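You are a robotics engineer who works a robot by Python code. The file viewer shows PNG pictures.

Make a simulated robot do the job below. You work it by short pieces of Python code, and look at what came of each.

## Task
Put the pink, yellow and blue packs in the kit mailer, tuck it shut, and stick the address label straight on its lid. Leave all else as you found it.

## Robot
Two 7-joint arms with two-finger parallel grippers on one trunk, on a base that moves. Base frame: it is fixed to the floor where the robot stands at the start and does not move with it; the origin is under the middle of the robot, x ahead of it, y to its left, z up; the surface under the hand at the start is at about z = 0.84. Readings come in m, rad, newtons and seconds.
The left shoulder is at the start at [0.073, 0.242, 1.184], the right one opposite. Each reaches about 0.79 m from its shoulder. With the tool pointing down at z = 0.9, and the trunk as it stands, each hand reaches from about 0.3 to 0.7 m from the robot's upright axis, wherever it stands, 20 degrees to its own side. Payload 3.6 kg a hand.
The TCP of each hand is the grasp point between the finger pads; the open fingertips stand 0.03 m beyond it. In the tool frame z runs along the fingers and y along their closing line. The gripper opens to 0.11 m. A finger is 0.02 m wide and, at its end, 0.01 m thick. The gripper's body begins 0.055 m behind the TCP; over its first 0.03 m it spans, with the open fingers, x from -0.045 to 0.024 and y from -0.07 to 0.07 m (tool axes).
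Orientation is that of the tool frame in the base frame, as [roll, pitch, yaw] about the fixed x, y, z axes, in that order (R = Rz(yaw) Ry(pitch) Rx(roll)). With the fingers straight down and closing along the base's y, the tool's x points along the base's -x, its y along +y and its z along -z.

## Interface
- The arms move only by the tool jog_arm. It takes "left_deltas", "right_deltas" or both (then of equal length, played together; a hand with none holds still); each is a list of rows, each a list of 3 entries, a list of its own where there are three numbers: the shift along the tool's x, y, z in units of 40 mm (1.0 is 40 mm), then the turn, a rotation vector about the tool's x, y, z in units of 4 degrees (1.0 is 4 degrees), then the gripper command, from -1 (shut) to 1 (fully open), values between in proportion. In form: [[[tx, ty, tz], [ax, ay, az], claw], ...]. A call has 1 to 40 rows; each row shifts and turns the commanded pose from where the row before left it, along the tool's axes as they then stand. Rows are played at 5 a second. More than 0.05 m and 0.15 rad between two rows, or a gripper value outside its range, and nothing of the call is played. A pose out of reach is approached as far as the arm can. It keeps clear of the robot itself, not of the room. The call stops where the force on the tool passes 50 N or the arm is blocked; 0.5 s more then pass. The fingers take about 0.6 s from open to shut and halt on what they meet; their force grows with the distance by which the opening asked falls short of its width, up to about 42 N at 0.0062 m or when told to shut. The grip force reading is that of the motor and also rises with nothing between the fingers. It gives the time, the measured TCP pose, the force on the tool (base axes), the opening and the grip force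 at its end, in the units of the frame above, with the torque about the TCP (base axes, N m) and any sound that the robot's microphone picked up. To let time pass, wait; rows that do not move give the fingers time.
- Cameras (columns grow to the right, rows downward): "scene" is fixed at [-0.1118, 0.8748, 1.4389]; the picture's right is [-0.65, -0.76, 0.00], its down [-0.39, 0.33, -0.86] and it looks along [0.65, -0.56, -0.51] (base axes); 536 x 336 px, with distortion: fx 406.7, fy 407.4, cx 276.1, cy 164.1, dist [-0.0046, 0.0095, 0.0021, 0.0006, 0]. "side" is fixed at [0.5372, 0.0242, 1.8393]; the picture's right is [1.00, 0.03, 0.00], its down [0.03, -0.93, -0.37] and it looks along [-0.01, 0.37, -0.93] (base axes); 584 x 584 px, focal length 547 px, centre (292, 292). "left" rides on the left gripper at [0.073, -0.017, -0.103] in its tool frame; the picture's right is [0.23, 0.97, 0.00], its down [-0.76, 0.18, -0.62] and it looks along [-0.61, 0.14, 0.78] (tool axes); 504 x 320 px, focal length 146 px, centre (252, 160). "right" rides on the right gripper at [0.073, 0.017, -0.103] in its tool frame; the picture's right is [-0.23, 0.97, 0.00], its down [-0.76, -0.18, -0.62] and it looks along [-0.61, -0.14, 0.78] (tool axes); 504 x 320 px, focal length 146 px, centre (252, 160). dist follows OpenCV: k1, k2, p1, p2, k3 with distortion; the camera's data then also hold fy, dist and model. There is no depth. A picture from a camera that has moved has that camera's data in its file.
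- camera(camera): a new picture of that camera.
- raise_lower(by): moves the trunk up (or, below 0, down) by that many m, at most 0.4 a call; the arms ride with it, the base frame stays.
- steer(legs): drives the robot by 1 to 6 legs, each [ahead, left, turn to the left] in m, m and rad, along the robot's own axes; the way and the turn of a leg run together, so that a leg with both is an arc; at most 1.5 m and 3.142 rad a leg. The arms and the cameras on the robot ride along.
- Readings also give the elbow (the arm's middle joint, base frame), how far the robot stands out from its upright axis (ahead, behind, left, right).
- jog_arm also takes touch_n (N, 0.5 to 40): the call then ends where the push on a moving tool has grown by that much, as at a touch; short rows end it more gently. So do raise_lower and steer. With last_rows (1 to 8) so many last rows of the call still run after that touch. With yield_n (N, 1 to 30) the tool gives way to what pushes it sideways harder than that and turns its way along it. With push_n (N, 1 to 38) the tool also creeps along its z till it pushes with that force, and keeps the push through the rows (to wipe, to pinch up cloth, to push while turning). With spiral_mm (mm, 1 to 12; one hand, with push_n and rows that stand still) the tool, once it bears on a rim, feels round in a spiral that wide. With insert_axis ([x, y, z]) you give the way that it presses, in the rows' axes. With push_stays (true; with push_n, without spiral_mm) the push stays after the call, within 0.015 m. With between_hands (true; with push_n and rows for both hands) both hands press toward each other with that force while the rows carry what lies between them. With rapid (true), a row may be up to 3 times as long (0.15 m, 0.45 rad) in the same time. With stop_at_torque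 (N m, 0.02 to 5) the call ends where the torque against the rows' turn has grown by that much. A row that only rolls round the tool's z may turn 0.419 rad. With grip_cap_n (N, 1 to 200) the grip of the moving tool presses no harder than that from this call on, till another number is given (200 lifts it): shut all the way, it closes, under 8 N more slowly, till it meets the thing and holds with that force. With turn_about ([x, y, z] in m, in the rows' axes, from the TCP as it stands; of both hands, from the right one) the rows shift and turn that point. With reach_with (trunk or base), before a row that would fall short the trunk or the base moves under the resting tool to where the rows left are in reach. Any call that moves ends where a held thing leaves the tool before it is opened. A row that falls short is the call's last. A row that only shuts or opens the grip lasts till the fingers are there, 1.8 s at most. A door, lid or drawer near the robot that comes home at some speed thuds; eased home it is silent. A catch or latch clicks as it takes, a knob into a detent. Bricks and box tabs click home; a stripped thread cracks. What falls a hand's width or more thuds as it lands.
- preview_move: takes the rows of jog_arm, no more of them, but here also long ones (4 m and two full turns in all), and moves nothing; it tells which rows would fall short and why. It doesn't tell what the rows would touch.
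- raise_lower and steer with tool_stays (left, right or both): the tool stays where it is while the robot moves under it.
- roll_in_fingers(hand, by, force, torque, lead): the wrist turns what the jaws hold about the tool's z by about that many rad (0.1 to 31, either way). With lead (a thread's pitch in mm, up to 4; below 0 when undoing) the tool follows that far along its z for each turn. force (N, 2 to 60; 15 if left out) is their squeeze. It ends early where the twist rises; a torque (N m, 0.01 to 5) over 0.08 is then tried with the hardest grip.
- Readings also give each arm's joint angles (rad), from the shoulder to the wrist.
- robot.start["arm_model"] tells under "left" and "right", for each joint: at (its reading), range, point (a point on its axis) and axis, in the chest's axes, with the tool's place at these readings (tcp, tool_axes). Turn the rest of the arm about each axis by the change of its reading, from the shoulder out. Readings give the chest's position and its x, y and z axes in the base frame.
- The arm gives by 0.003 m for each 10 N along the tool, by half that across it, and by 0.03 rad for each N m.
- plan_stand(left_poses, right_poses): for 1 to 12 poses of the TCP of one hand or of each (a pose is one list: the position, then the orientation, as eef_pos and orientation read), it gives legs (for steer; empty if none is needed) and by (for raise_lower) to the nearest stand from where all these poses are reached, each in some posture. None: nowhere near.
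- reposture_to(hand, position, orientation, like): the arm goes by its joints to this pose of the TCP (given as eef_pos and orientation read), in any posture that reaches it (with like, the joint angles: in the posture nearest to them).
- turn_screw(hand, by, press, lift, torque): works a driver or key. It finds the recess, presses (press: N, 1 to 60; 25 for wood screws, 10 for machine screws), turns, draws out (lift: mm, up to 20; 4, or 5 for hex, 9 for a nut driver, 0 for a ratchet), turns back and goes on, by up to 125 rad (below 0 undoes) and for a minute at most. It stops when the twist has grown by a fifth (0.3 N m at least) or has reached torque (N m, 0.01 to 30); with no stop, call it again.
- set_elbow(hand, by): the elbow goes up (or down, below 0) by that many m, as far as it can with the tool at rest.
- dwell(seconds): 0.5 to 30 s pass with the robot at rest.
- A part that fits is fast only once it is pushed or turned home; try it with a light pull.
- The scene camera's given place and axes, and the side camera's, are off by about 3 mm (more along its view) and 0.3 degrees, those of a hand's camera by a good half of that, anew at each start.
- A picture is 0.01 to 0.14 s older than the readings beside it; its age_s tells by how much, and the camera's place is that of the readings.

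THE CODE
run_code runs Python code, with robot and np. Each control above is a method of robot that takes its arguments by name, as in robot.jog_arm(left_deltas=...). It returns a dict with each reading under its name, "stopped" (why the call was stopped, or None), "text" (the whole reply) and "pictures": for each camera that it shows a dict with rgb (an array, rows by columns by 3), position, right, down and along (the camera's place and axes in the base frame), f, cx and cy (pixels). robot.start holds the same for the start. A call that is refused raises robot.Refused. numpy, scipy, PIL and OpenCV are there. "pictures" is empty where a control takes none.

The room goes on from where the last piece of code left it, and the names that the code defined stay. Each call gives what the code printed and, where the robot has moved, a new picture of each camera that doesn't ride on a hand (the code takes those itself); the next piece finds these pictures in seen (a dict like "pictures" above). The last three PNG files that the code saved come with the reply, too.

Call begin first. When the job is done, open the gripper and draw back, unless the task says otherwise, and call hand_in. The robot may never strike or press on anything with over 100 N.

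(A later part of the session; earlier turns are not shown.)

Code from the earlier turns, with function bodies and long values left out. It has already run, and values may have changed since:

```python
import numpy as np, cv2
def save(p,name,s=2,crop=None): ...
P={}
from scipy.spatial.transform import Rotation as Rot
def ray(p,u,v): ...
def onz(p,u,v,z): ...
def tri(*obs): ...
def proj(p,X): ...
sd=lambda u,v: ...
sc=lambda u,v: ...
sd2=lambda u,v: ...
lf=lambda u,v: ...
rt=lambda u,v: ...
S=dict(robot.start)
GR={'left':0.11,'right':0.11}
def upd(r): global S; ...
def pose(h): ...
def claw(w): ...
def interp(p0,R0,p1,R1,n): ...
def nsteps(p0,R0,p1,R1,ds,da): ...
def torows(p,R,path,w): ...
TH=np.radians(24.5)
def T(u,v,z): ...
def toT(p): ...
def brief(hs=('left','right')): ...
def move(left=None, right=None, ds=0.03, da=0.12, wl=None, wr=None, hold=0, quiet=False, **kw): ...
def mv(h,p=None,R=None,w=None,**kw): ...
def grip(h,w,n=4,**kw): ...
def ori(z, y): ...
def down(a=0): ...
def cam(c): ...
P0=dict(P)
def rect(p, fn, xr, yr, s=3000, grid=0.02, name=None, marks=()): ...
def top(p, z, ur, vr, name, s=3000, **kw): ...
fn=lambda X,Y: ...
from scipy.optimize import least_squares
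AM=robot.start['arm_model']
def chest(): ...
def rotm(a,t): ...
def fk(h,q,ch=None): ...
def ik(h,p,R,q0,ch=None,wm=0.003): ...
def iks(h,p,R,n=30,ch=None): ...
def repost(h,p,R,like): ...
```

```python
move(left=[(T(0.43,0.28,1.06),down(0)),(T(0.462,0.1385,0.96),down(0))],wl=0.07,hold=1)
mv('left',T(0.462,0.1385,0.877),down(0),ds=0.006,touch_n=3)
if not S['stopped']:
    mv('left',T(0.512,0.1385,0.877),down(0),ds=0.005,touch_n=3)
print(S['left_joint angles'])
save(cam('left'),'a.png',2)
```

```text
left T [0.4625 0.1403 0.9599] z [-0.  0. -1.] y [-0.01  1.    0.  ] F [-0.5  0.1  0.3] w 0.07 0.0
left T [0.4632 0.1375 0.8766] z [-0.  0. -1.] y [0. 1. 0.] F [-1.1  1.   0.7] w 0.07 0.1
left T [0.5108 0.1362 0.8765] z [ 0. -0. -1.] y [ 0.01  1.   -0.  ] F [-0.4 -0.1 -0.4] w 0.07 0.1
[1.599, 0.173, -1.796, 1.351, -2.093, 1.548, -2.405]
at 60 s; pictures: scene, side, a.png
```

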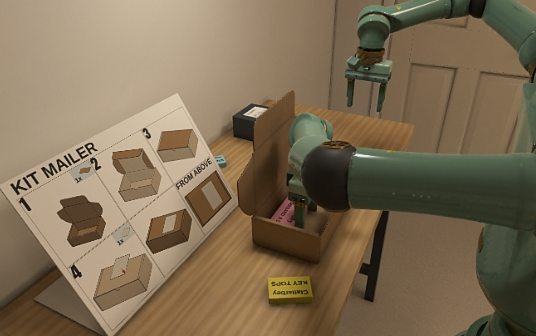

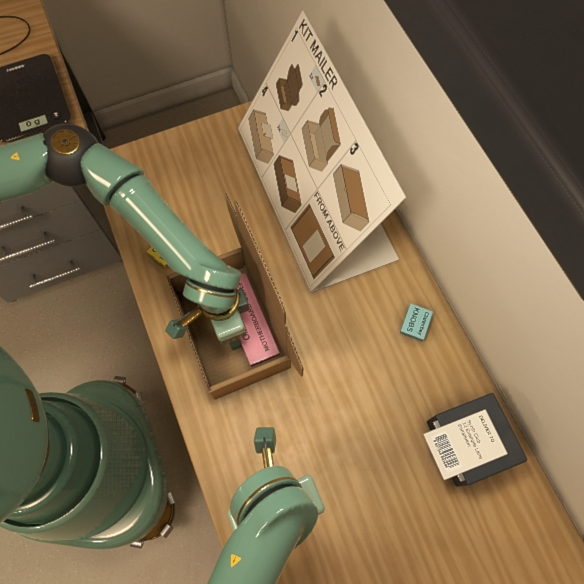

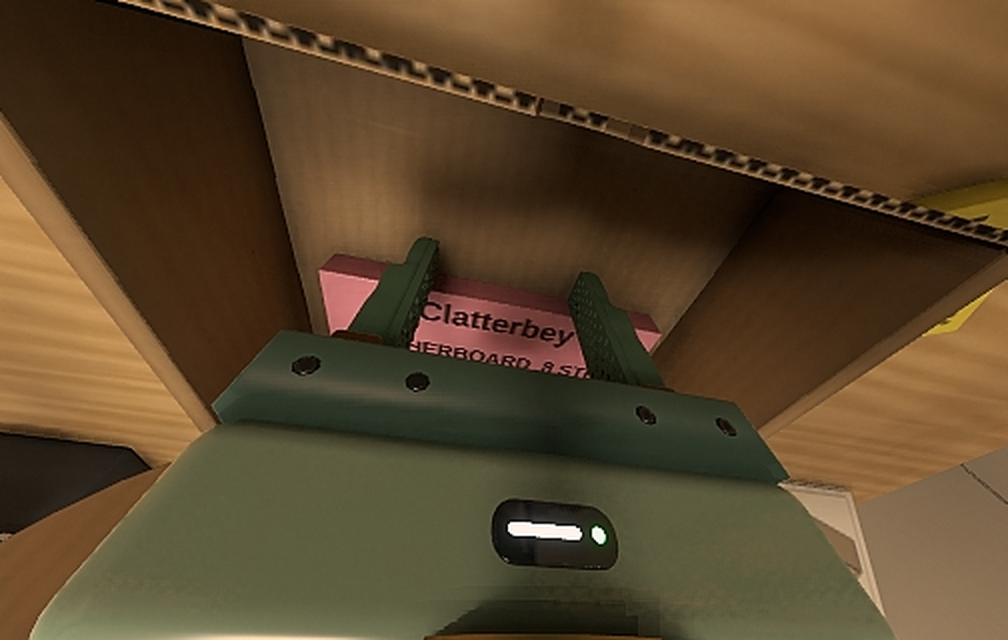

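```python
move(left=[(T(0.50,0.1385,0.88),down(0)),(T(0.49,0.1385,0.98),down(0)),(T(0.465,0.344,0.98),down(-61)),(T(0.465,0.344,0.94),down(-61))],wl=0.07,hold=1)
grip('left',0.105,n=2)
top(cam('left'),0.856,(0.38,0.56),(0.25,0.44),'a.png',s=4000,marks=[(0.344,0.465)])
top(cam('side'),0.859,(0.40,0.64),(-0.02,0.30),'b.png')
```

```text
left T [0.4774 0.2637 0.9804] z [ 0. -0. -1.] y [0.59 0.81 0.  ] F [ 1.  -0.5 -0.4] w 0.07 0.0
>> left hand out of reach, approached as far as the arm can: row 11 (row 11: joint 7 at its end (1 is at the shoulder); short by 0.014 m and 0.07 rad)
left T [0.4762 0.2616 0.9816] z [ 0. -0. -1.] y [0.59 0.81 0.  ] F [-0.1  0.4  1. ] w 0.1048 0.0
at 63 s; pictures: scene, side, a.png, b.png
```

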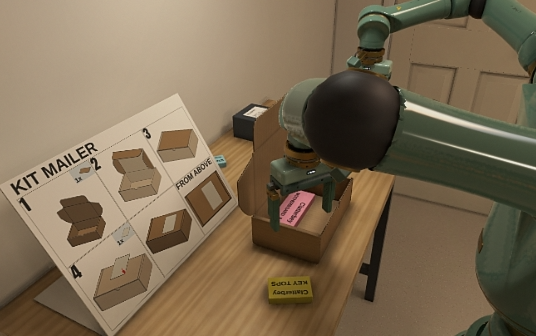

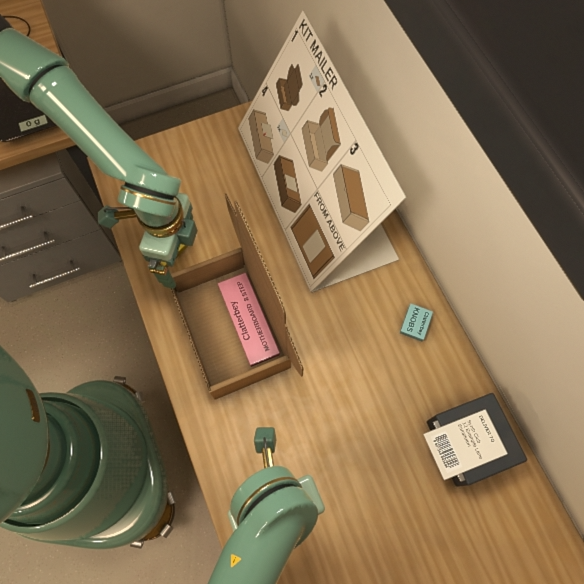

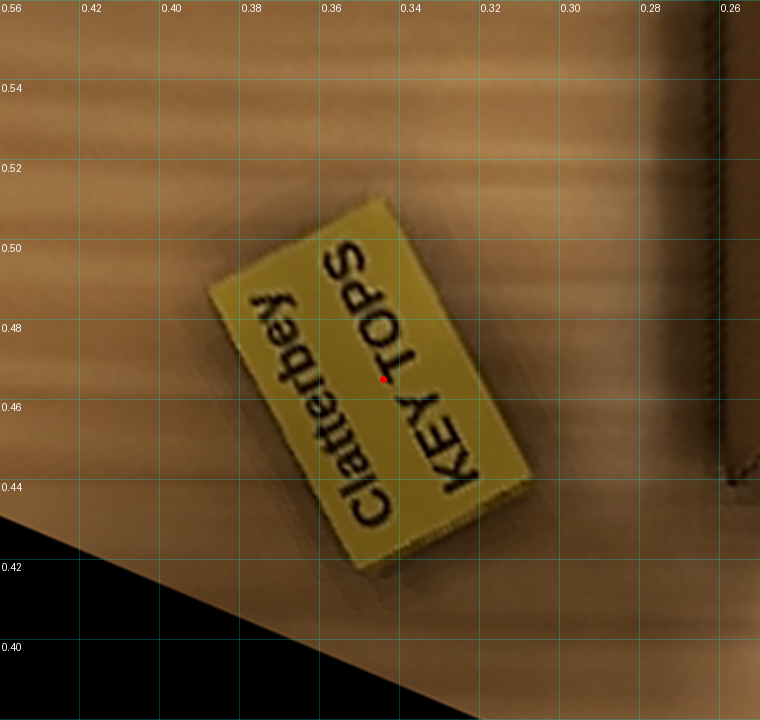

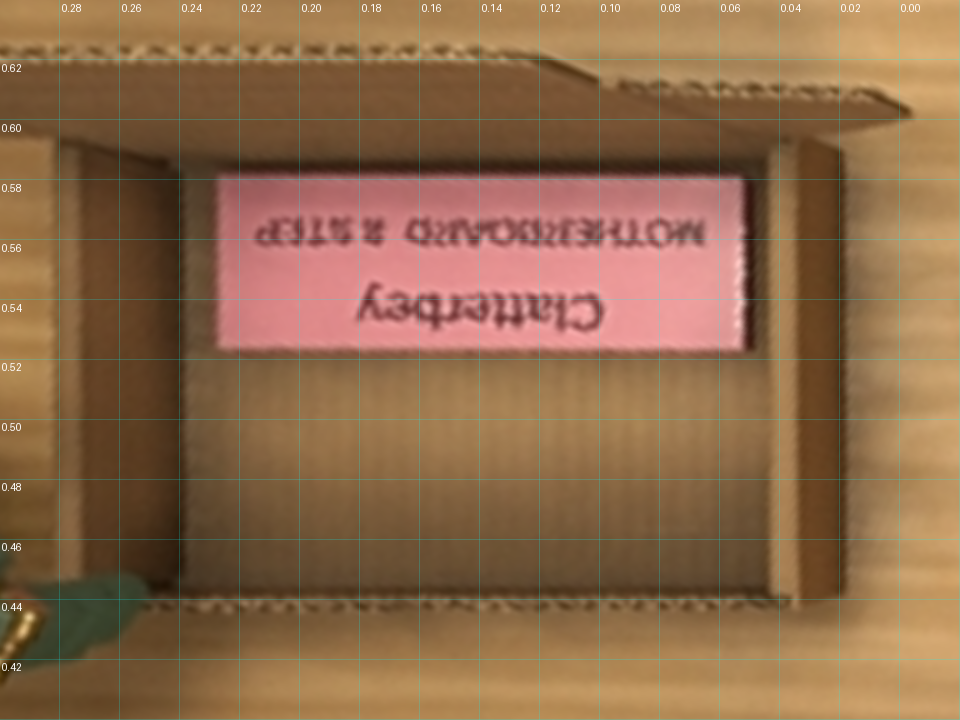

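```python
move(left=[(T(0.46,0.347,1.0),down(20)),(T(0.464,0.347,0.96),down(118.5))],hold=1,da=0.14)
mv('left',T(0.464,0.347,0.90),down(118.5),hold=1)
top(cam('left'),0.856,(0.38,0.56),(0.25,0.44),'a.png',s=4000,marks=[(0.347,0.464)])
mv('left',T(0.464,0.347,0.872),down(118.5),ds=0.005,touch_n=3)
grip('left',0.0,n=3,grip_cap_n=12)
```

```text
left T [0.4642 0.3468 0.9588] z [-0.01 -0.   -1.  ] y [-0.88 -0.48  0.01] F [-0.8 -0.1 -0.3] w 0.1048 0.0
left T [0.4626 0.346  0.8988] z [ 0.01  0.   -1.  ] y [-0.88 -0.47 -0.01] F [-0.2  0.1  0.1] w 0.1048 0.0
left T [0.4649 0.3481 0.8726] z [-0. -0. -1.] y [-0.88 -0.48  0.  ] F [ 0.1  0.6 -0.6] w 0.1048 0.0
left T [0.4646 0.3479 0.8723] z [-0.  0. -1.] y [-0.88 -0.48  0.  ] F [0.4 1.3 1.4] w 0.0786 9.7
at 73 s; pictures: scene, side, a.png
```

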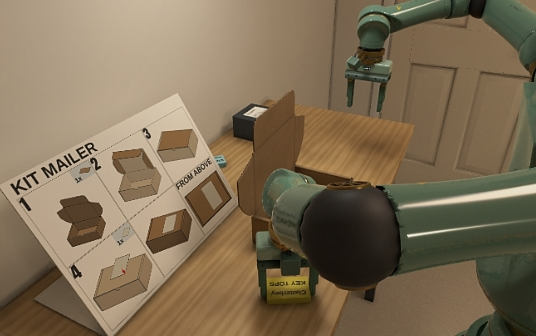

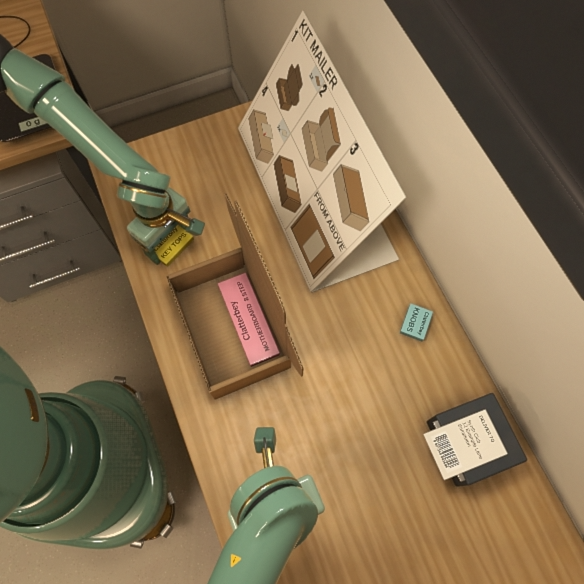

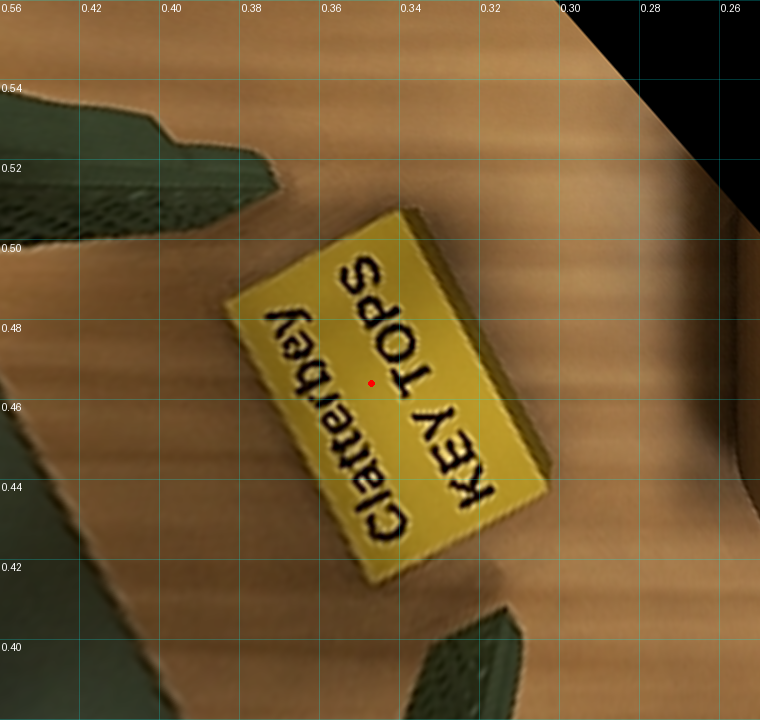

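```python
move(left=[(T(0.46,0.347,0.98),down(118.5)),(T(0.46,0.30,0.98),down(0)),(T(0.495,0.176,0.97),down(0)),(T(0.495,0.176,0.92),down(0))],hold=1)
top(cam('left'),0.859,(0.40,0.64),(-0.02,0.30),'a.png')
mv('left',T(0.495,0.176,0.870),down(0),ds=0.005,touch_n=2.5)
save(cam('left'),'b.png',2)
```

```text
left T [0.4956 0.1793 0.9217] z [-0.   -0.01 -1.  ] y [-0.01  1.   -0.01] F [-0.2 -0.1 -0.4] w 0.0786 9.4
left T [0.4948 0.1739 0.8755] z [ 0. -0. -1.] y [ 0.  1. -0.] F [-1.3  0.5 -0.7] w 0.0786 10.3
STOPPED stopped in row 11 (left hand): the force on the tool changed by as much as was asked; the commanded pose now lies on the row's line, as far along as the tool got
at 82 s; pictures: scene, side, a.png, b.png
```

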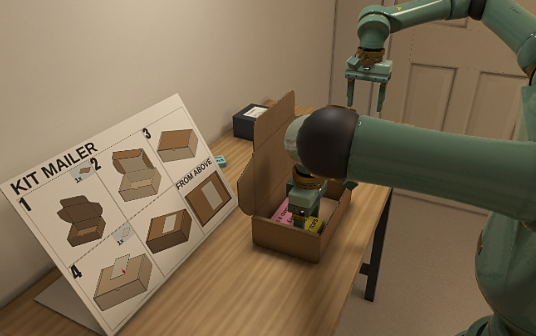

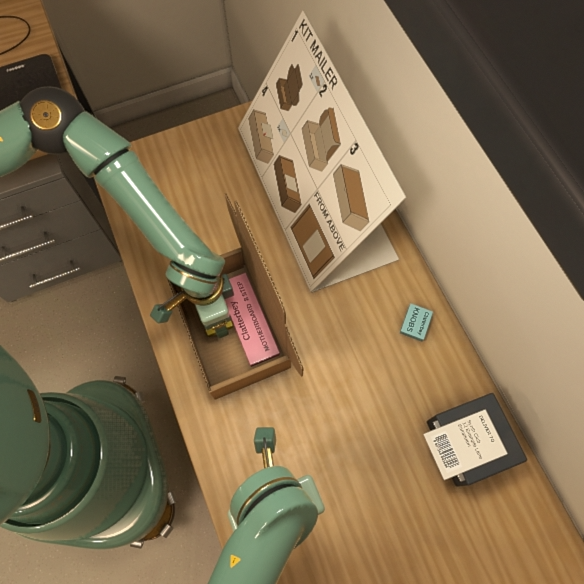

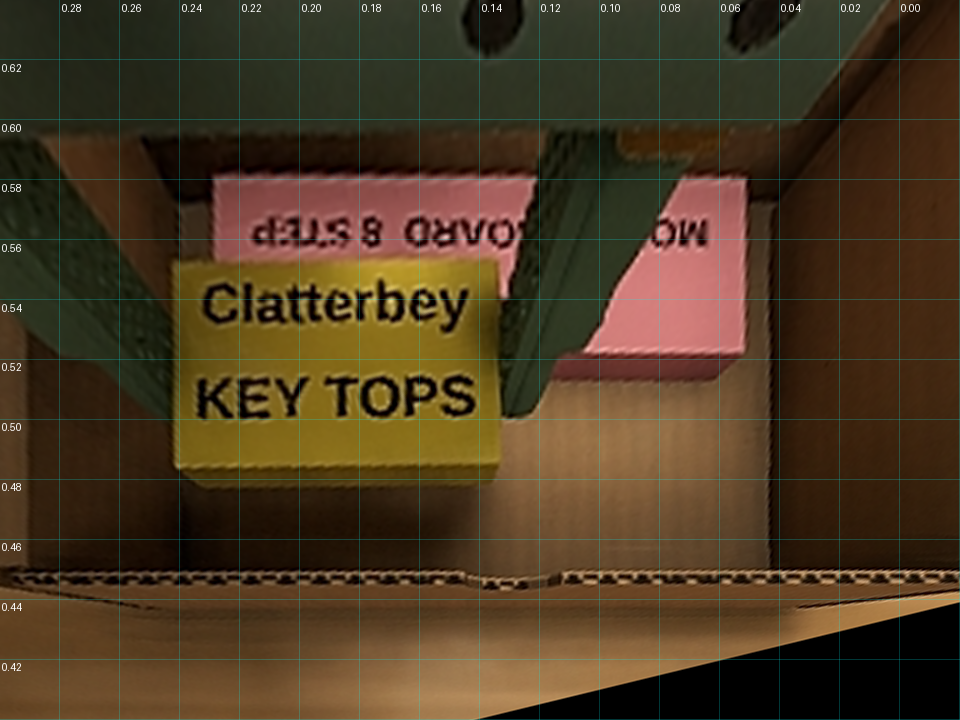

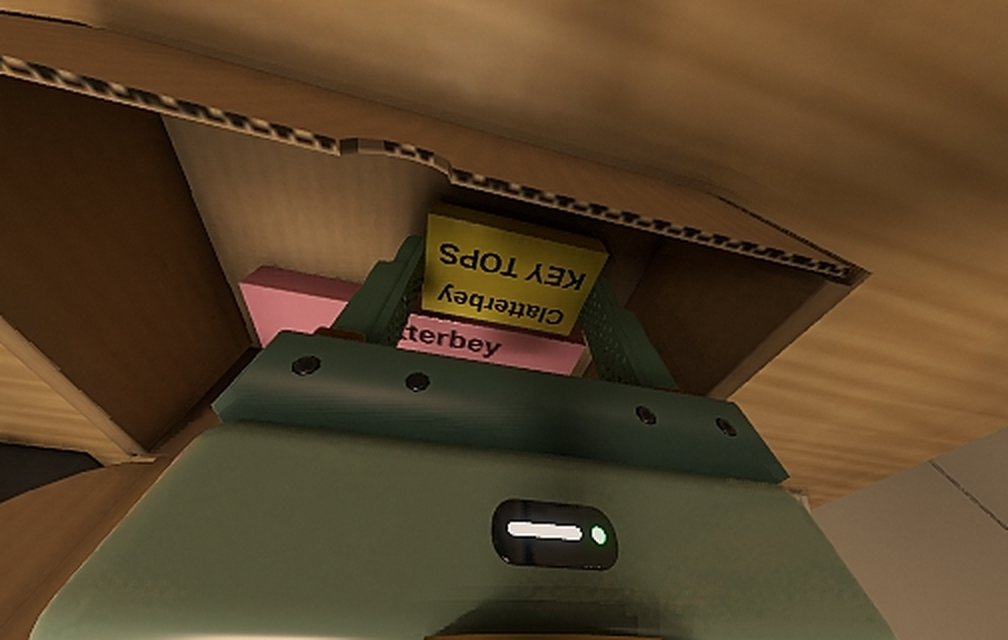

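```python
grip('left',0.088)
move(left=[(T(0.494,0.175,0.98),down(0)),(T(0.42,0.36,1.04),down(15))])
def pl(p,R): return [*map(float,p),*Rot.from_matrix(R).as_euler('xyz').tolist()]
print(robot.plan_stand(right_poses=[pl(T(0.8435,0.0085,0.872),down(-45)),pl(T(0.8435,0.0085,0.98),down(-45))]))
def prev(h,tg):
    p,R=pose(h);path=[];c=(p,R)
    for t in tg: path+=interp(*c,*t,nsteps(*c,*t,0.04,0.14)); c=t
    r=robot.preview_move(**{h+'_deltas':torows(p,R,path[:40],GR[h])}); print(r['text'])
prev('right',[(T(0.70,-0.12,1.03),down(-45)),(T(0.8435,0.0085,0.98),down(-45)),(T(0.8435,0.0085,0.872),down(-45))])
top(P0['side'],0.856,(0.78,0.96),(-0.08,0.1),'a.png',s=4000)
```

```text
left T [0.4941 0.1737 0.8755] z [ 0. -0. -1.] y [ 0.  1. -0.] F [-0.1 -0.3  0.1] w 0.0879 0.1
left T [0.4212 0.36   1.0424] z [ 0.  0. -1.] y [-0.26  0.97  0.  ] F [ 0.7  0.2 -0.3] w 0.0879 0.1
{'stopped': None, 'text': 'legs: [[0.225, 0.0, 0.0], [0.0, 0.0, 0.524]]\nby: 0.0', 'legs': [[0.225, 0.0, 0.0], [0.0, 0.0, 0.524]], 'by': 0.0, 'pictures': {}}
right hand would fall short: row 6, 7, 8, 9, 10, 11, 14 (row 6: the arm is stretched; short by 0.024 m and 0.07 rad; no clear posture reaches the last pose from here; it does with the base 0.2 m ahead and 0.0 to the left and the trunk moved by -0.15; with reach_with the robot looks for a place from which the rows are in reach)
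at 86 s; pictures: scene, side, a.png
```

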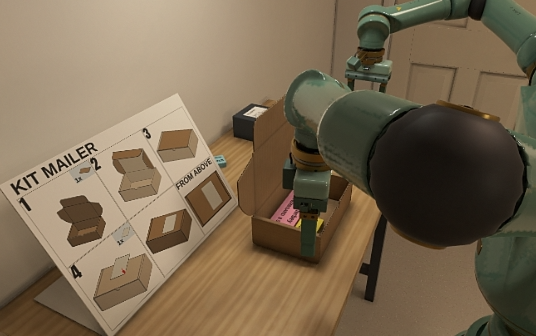

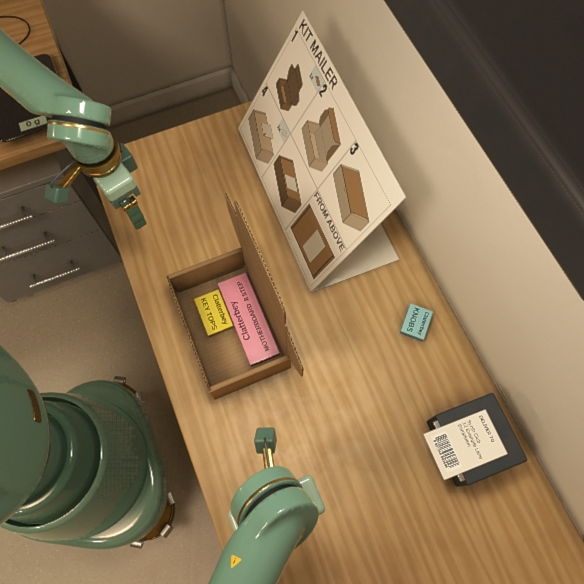

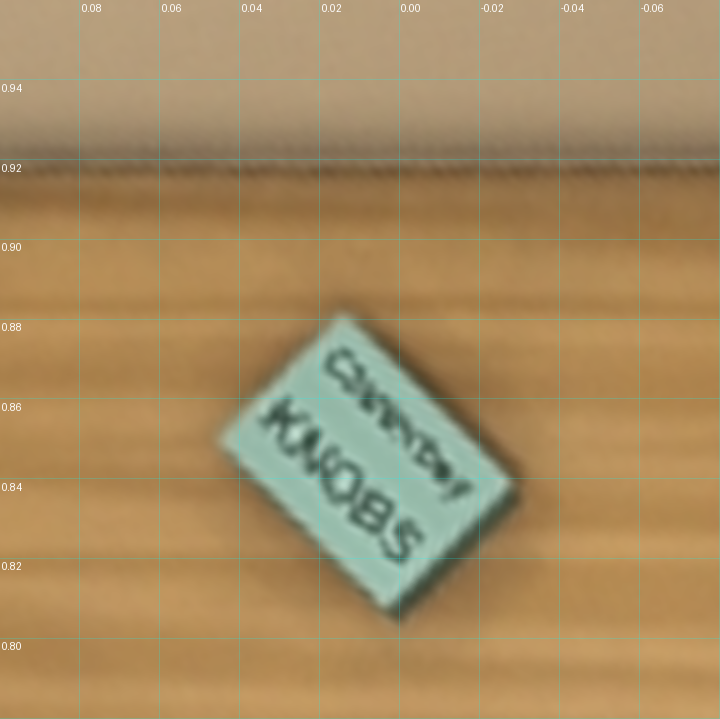

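```python
move(left=(T(0.36,0.38,1.06),down(15)),right=(T(0.33,-0.34,1.08),down(-135)))
r=upd(robot.steer(legs=[[0,0,0.44],[0.09*np.cos(0.44),-0.09*np.sin(0.44),0]]))
print(S['text']);brief()
def tilt(az,t,ysign=1):
    az=np.radians(az);t=np.radians(t)
    return ori([np.sin(t)*np.cos(az),np.sin(t)*np.sin(az),-np.cos(t)],ysign*np.array([-np.sin(az),np.cos(az),0]))
for ys in (1,-1):
    print(ys); o=iks('right',T(0.838,0.003,0.872),tilt(45,30,ys),n=12)
```

```text
left T [0.3612 0.3794 1.059 ] z [ 0.  0. -1.] y [-0.26  0.97  0.  ] F [-0.4  0.1  0.6] w 0.0879 0.2
right T [ 0.3296 -0.3391  1.0816] z [ 0.  0. -1.] y [ 0.71 -0.71  0.  ] F [ 0.6  0.7 -1.2] w 0.0698 0.1
time_s: 91.7
left_eef_pos: [0.0673, 0.5902, 1.0589]
left_orientation: [3.139, 0.001, -2.014]
left_force: [-0.6, 0.7, -0.3]
left_torque: [0.01, 0.04, 0.01]
left_grip_width: 0.0879
left_grasp_force: 0.0
left_joint angles: [2.464, 1.075, -2.161, 2.316, -1.789, 1.702, -2.285]
left_elbow: [-0.2188, 0.6318, 1.2856]
right_eef_pos: [0.595, 0.1025, 1.0816]
right_orientation: [-3.141, -0.002, 1.652]
right_force: [0.3, 0.0, -0.5]
right_torque: [-0.01, 0.01, 0.02]
right_grip_width: 0.0698
right_grasp_force: 0.1
right_joint angles: [2.522, 1.682, -1.998, 2.115, -2.423, 2.496, -1.29]
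right_elbow: [0.5036, -0.1547, 1.1668]
trunk travel left (down, up): [-0.298, 0.465]
robot x, y, heading: [0.0353, 0.1436, 0.872]
stands out: [0.419, 0.302, 0.575, 0.619]
chest position: [0.0681, 0.1869, 1.1842]
chest axes: [[0.6386, 0.7548, -0.1497], [-0.7634, 0.6459, 0.0004], [0.097, 0.1141, 0.9887]]
left T [0.306  0.5092 1.0589] z [-0.  0. -1.] y [-0.64  0.76  0.  ] F [-0.3  0.9 -0.3] w 0.0879 0.0
right T [ 0.5839 -0.1535  1.0816] z [ 0.  0. -1.] y [ 0.94 -0.34 -0.  ] F [ 0.3 -0.1 -0.5] w 0.0698 0.1
1
[ 0.88  0.78 -0.52  1.18  1.45 -1.38  0.08] margin 1.15 elbow [ 0.51 -0.18  1.03]
[ 0.79  0.44  0.09  1.18  1.12 -1.74 -0.03] margin 0.84 elbow [ 0.49 -0.11  0.97]
[ 1.12  0.93 -1.05  1.18 -2.09  1.11  2.63] margin 0.37 elbow [ 0.52 -0.21  1.08]
[ 1.28 -0.14  1.34  1.18  2.01  1.73  1.23] margin 0.27 elbow [0.51 0.07 1.06]
[ 1.29 -0.14  1.36  1.18 -0.08 -1.73 -0.86] margin 0.26 elbow [0.51 0.07 1.06]
-1
[ 1.36  0.98 -1.46  1.18 -1.83  0.93 -0.43] margin 1.03 elbow [ 0.53 -0.21  1.11]
[ 1.16 -0.09  1.13  1.18  2.15  1.82 -1.84] margin 0.31 elbow [0.51 0.05 1.03]
[ 1.55 -0.14  1.8   1.18 -0.53 -1.47  1.97] margin 0.27 elbow [0.53 0.08 1.12]
at 92 s; pictures: scene, side
```

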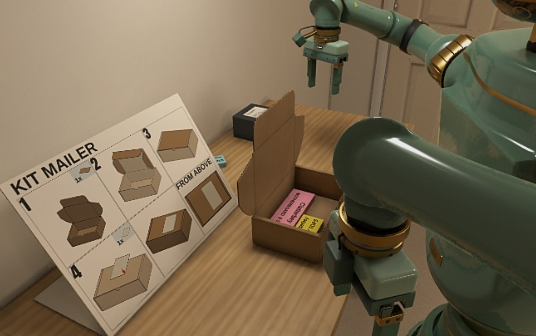

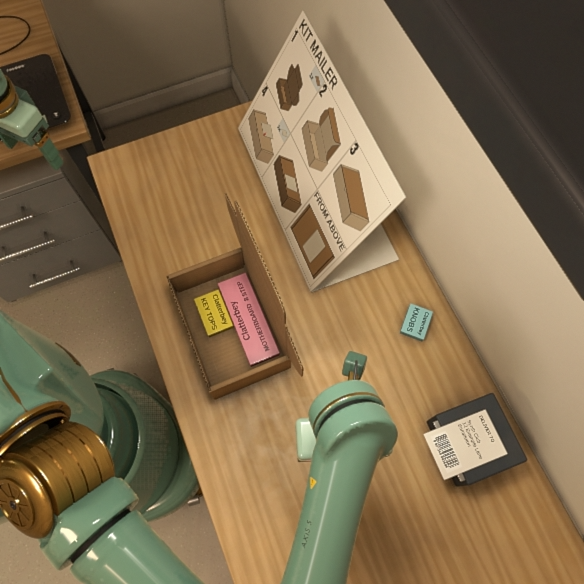

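```python
Rb=tilt(45,15,-1)
move(right=[(T(0.72,-0.10,1.04),Rb),(T(0.815,-0.02,0.96),Rb)],wr=0.07,hold=1)
top(cam('right'),0.855,(0.76,0.94),(-0.08,0.1),'a.png',s=4000,marks=[(0.0085,0.8435)])
save(P['right'],'b.png',2)
print(S['right_joint angles'],toT(S['right_elbow']))
```

```text
right T [ 0.8138 -0.0192  0.9589] z [ 0.18  0.19 -0.97] y [ 0.7  -0.71 -0.  ] F [ 0.1 -0.2  0.5] w 0.0698 0.1
[1.913, 0.979, -2.025, 1.257, -1.686, 1.257, -0.478] [ 0.5396 -0.206   1.2053]
at 95 s; pictures: scene, side, a.png, b.png
```

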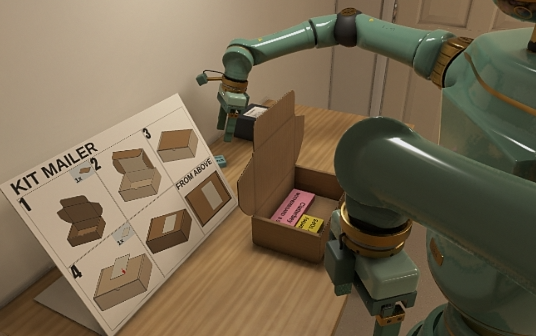

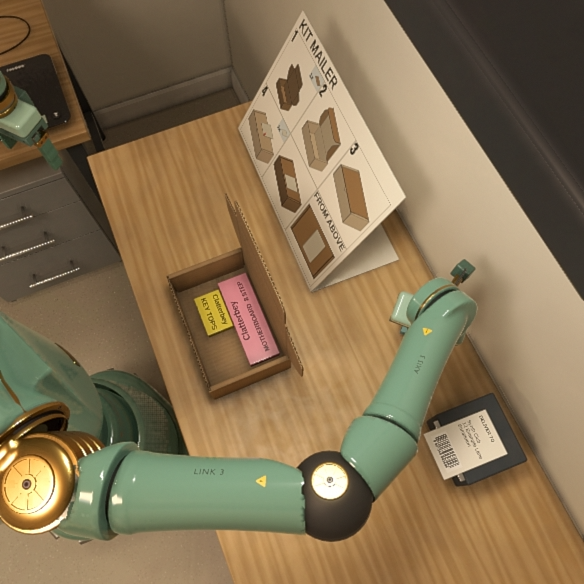

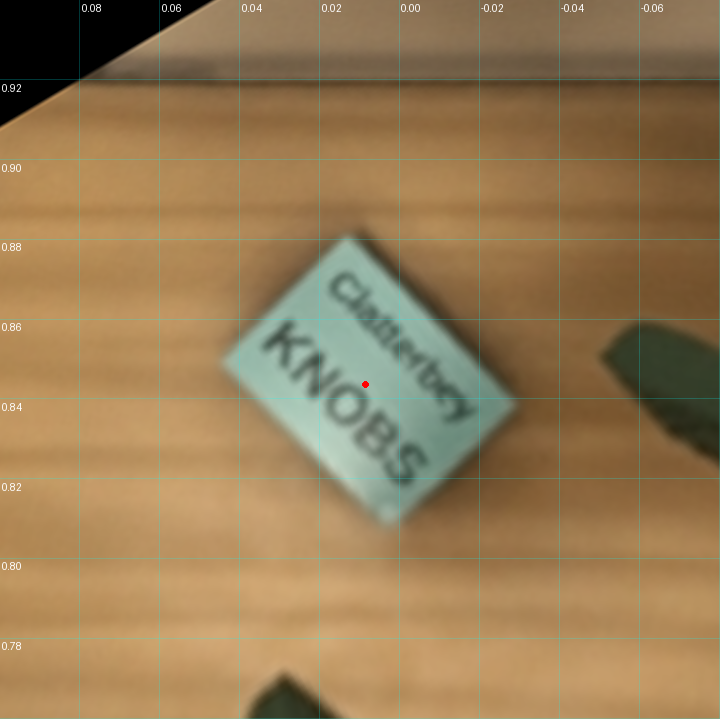

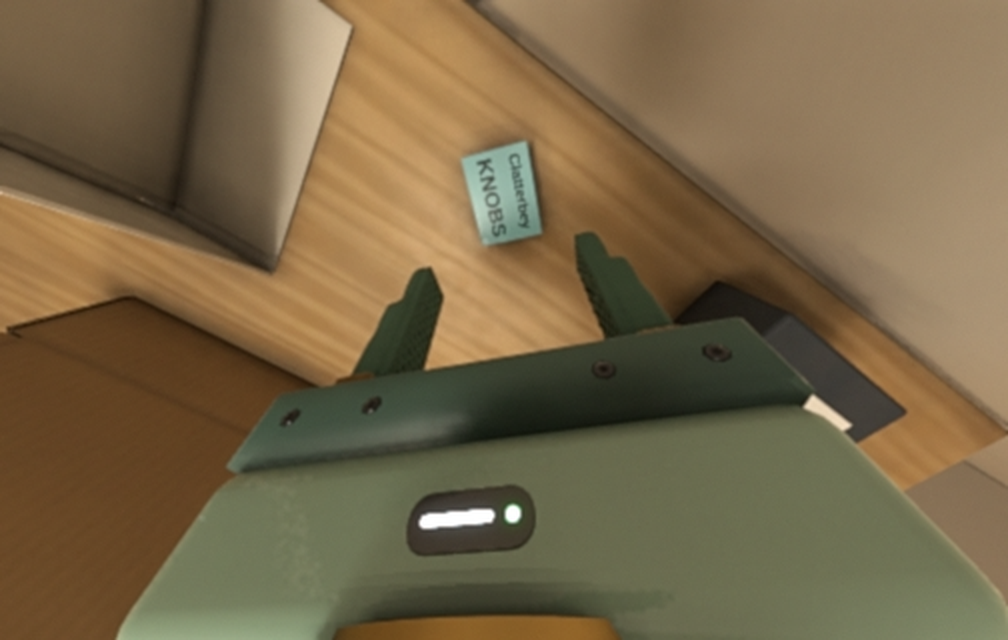

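```python
mv('right',T(0.831,-0.006,0.912),Rb,hold=1)
mv('right',T(0.839,0.002,0.873),Rb,ds=0.005,touch_n=3)
if not S['stopped']:
    grip('right',0.0,n=3,grip_cap_n=12)
    move(right=[(T(0.83,-0.005,0.92),Rb),(T(0.72,-0.12,1.0),Rb)])
save(cam('right'),'b.png',2)
```

```text
right T [ 0.8307 -0.0062  0.9151] z [ 0.18  0.19 -0.97] y [ 0.7  -0.71 -0.  ] F [-0.4 -0.4 -0.3] w 0.0698 0.1
right T [0.8388 0.0006 0.8711] z [ 0.18  0.18 -0.97] y [ 0.71 -0.7   0.01] F [ 1.4 -1.1  1.8] w 0.0698 0.0
right T [0.8391 0.0017 0.8713] z [ 0.18  0.18 -0.97] y [ 0.71 -0.7  -0.  ] F [-0.2  1.8  4. ] w 0.0441 9.4
right T [ 0.7203 -0.1211  0.9971] z [ 0.19  0.18 -0.96] y [ 0.71 -0.71  0.01] F [-0.2 -0.4 -0.3] w 0.0441 9.2
at 102 s; pictures: scene, side, b.png
```

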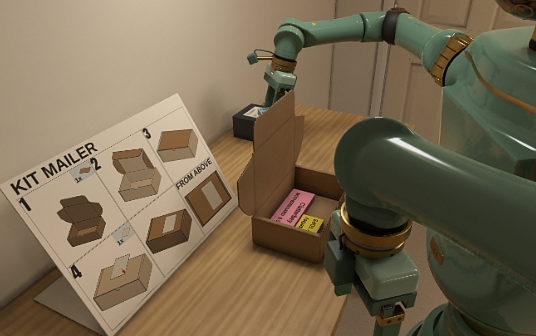

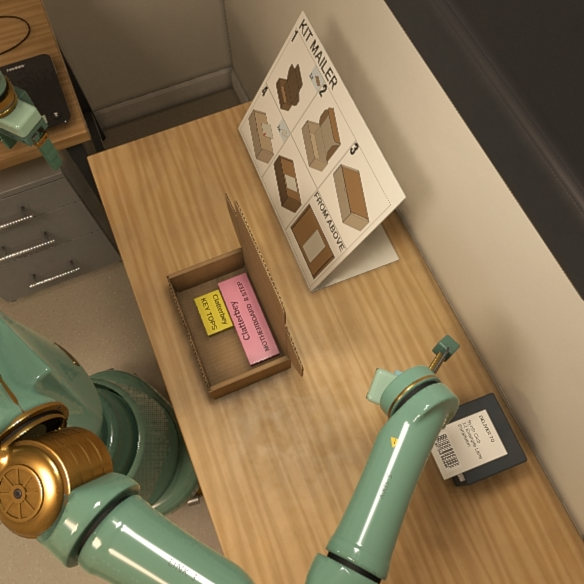

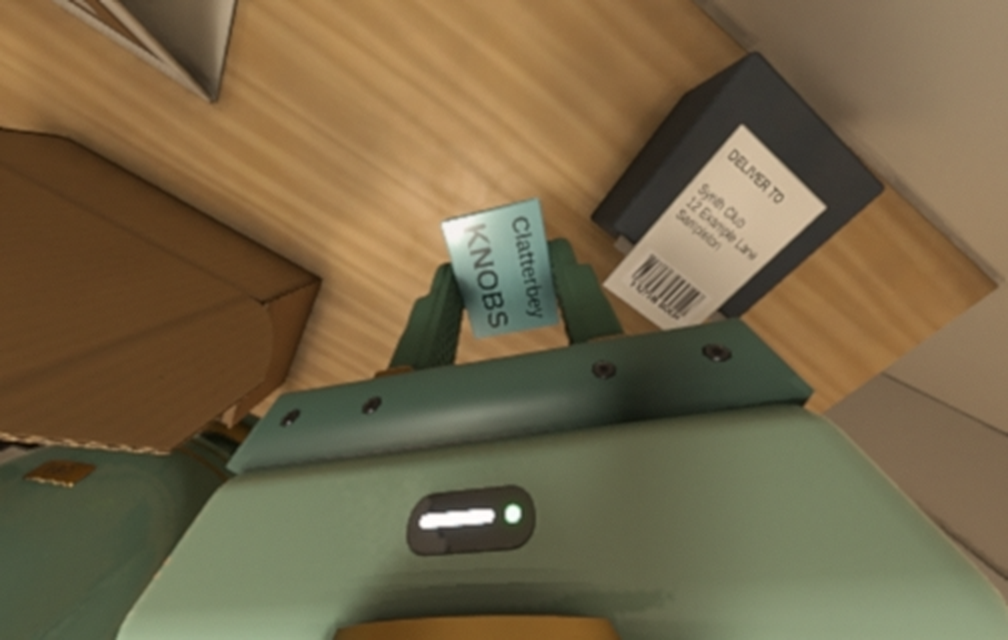

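```python
mv('right',T(0.60,-0.20,1.02),Rb)
def goto(u,v,hd=0.0):
    x,y,h=S['robot x, y, heading']; d=Rot.from_euler('z',-h).apply(T(u,v,0)-[x,y,0])
    r=upd(robot.steer(legs=[[float(d[0]),float(d[1]),0],[0,0,float(TH+hd-h)]]))
    print('base',toT([*S['robot x, y, heading'][:2],0]),np.degrees(S['robot x, y, heading'][2]-TH),r['stopped'])
goto(0.02,0.1385); brief()
move(right=[(T(0.52,-0.14,0.98),Rb),(T(0.52,-0.14,0.89),Rb)],hold=1)
mv('right',T(0.52,-0.14,0.868),Rb,ds=0.004,touch_n=2.5)
grip('right',0.07)
move(right=[(T(0.51,-0.15,0.93),Rb),(T(0.526,-0.134,0.93),down(-45))],wr=0.07,hold=1)
grip('right',0.085,n=2)
top(cam('right'),0.855,(0.44,0.62),(-0.22,-0.04),'a.png',s=4000,marks=[(-0.134,0.526)])
```

```text
right T [ 0.5988 -0.2011  1.0211] z [ 0.18  0.18 -0.97] y [ 0.71 -0.7   0.  ] F [ 0.2 -0.3 -0.8] w 0.0441 9.4
base [0.0216 0.1408 0.    ] -0.14929370694001295 None
left T [0.3794 0.4022 1.0585] z [ 0.  0. -1.] y [-0.26  0.97  0.  ] F [ 0.3  0.3 -0.1] w 0.0879 0.1
right T [ 0.3413 -0.3641  1.021 ] z [ 0.24  0.08 -0.97] y [ 0.34 -0.94  0.  ] F [ 0.8 -0.9 -0.9] w 0.0441 8.8
right T [ 0.5196 -0.139   0.8892] z [ 0.18  0.18 -0.97] y [ 0.71 -0.71  0.  ] F [0.4 0.1 0.3] w 0.0441 9.6
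right T [ 0.52   -0.1417  0.8721] z [ 0.19  0.19 -0.96] y [ 0.71 -0.71 -0.  ] F [-0.9 -0.3  0. ] w 0.0441 9.3
STOPPED stopped in row 6 (right hand): the force on the tool changed by as much as was asked; the commanded pose now lies on the row's line, as far along as the tool got
right T [ 0.5199 -0.1421  0.8716] z [ 0.19  0.19 -0.96] y [ 0.71 -0.71 -0.  ] F [ 0.9 -0.1  0.9] w 0.0702 0.0
right T [ 0.5256 -0.1334  0.9309] z [-0.  0. -1.] y [0.71 0.71 0.  ] F [-0.6 -0.6 -0.5] w 0.0702 0.1
right T [ 0.5252 -0.1335  0.9312] z [-0.  0. -1.] y [ 0.71  0.71 -0.  ] F [ 0.  -0.1  0.7] w 0.0852 0.1
at 117 s; pictures: scene, side, a.png
```

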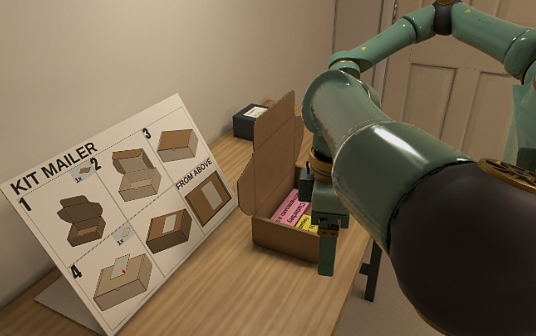

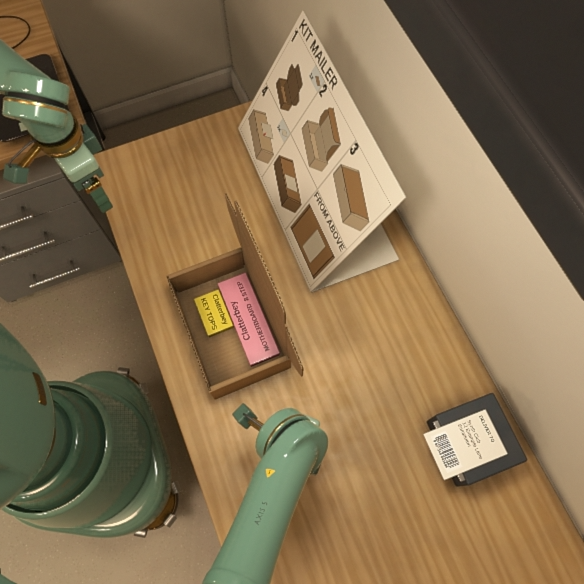

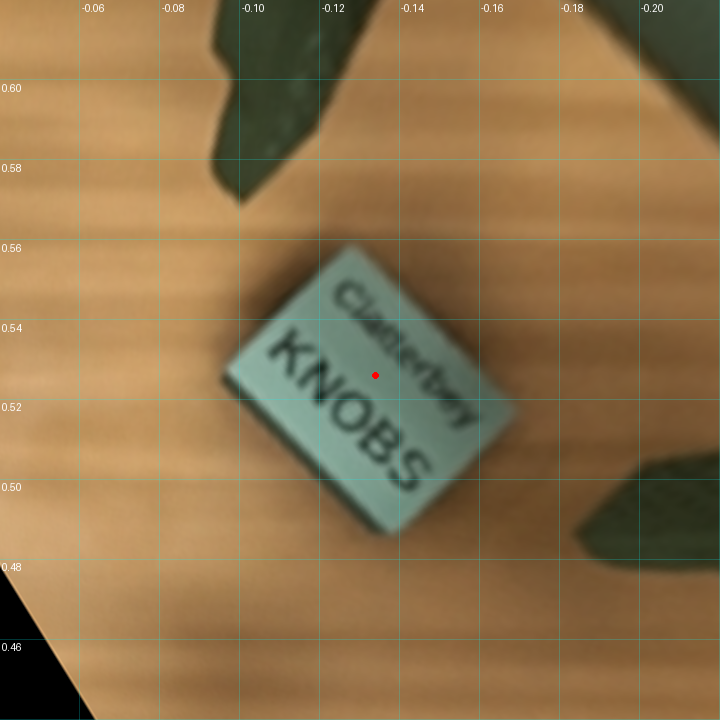

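```python
mv('right',T(0.5225,-0.133,0.89),down(-45),hold=1)
mv('right',T(0.5225,-0.133,0.8725),down(-45),ds=0.005,touch_n=3)
grip('right',0.0,n=3,grip_cap_n=12)
move(right=[(T(0.51,-0.133,0.98),down(-45)),(T(0.48,0.0,0.98),down(-20)),(T(0.496,0.087,0.97),down(0)),(T(0.496,0.087,0.92),down(0))],hold=1)
top(cam('right'),0.859,(0.40,0.64),(-0.02,0.30),'a.png')
```

```text
right T [ 0.5228 -0.1336  0.8891] z [-0.  0. -1.] y [ 0.71  0.71 -0.  ] F [ 0.3 -0.8 -0.3] w 0.0852 0.1
right T [ 0.5231 -0.1326  0.8709] z [ 0. -0. -1.] y [ 0.7   0.71 -0.  ] F [-0.2 -0.   0. ] w 0.0852 0.1
right T [ 0.5235 -0.1327  0.8726] z [ 0.01 -0.   -1.  ] y [0.7  0.71 0.  ] F [ 0.2 -1.  -0.2] w 0.0588 10.3
right T [0.4952 0.0871 0.919 ] z [ 0. -0. -1.] y [ 0.  1. -0.] F [ 0.7 -0.3 -0.3] w 0.0588 10.2
at 125 s; pictures: scene, side, a.png
```

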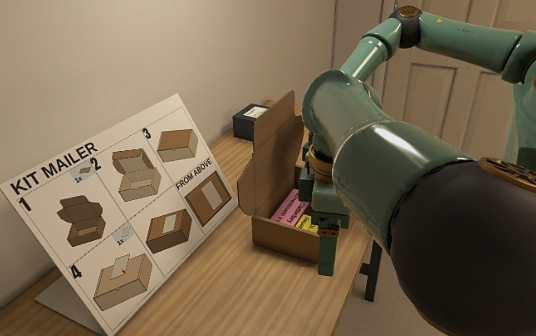

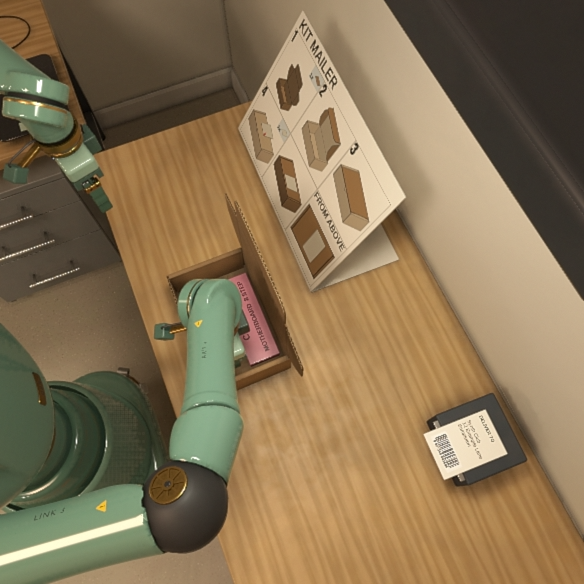

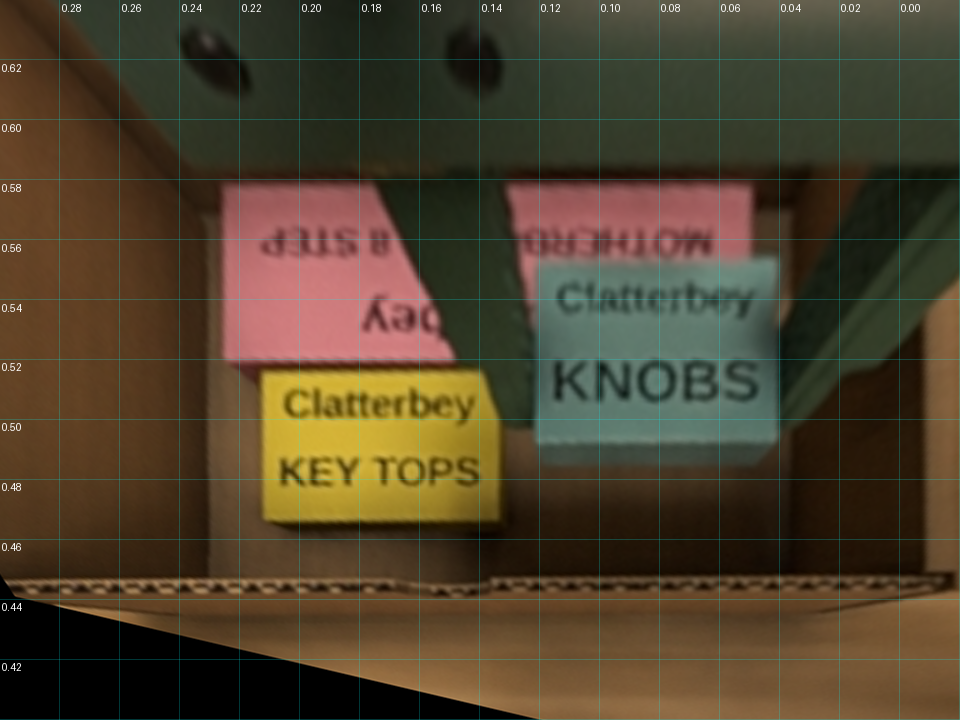

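```python
mv('right',T(0.4945,0.087,0.870),down(0),ds=0.005,touch_n=2.5)
if toT(pose('right')[0])[2]<0.879:
    grip('right',0.066)
    move(right=[(T(0.4945,0.087,0.98),down(0)),(T(0.44,-0.14,1.04),down(-30))])
top(cam('side'),0.859,(0.40,0.64),(-0.02,0.30),'a.png')
```

```text
right T [0.4931 0.0869 0.8755] z [ 0. -0. -1.] y [ 0.  1. -0.] F [ 0.  -0.2 -1.4] w 0.0588 10.0
STOPPED stopped in row 10 (right hand): the force on the tool changed by as much as was asked; the commanded pose now lies on the row's line, as far along as the tool got
right T [0.4936 0.087  0.875 ] z [ 0. -0. -1.] y [ 0.  1. -0.] F [ 0.9 -0.5 -0.1] w 0.0659 0.1
right T [ 0.4425 -0.1407  1.0393] z [ 0.  0. -1.] y [0.5  0.87 0.  ] F [0.3 0.2 0.1] w 0.0659 0.1
at 132 s; pictures: scene, side, a.png
```

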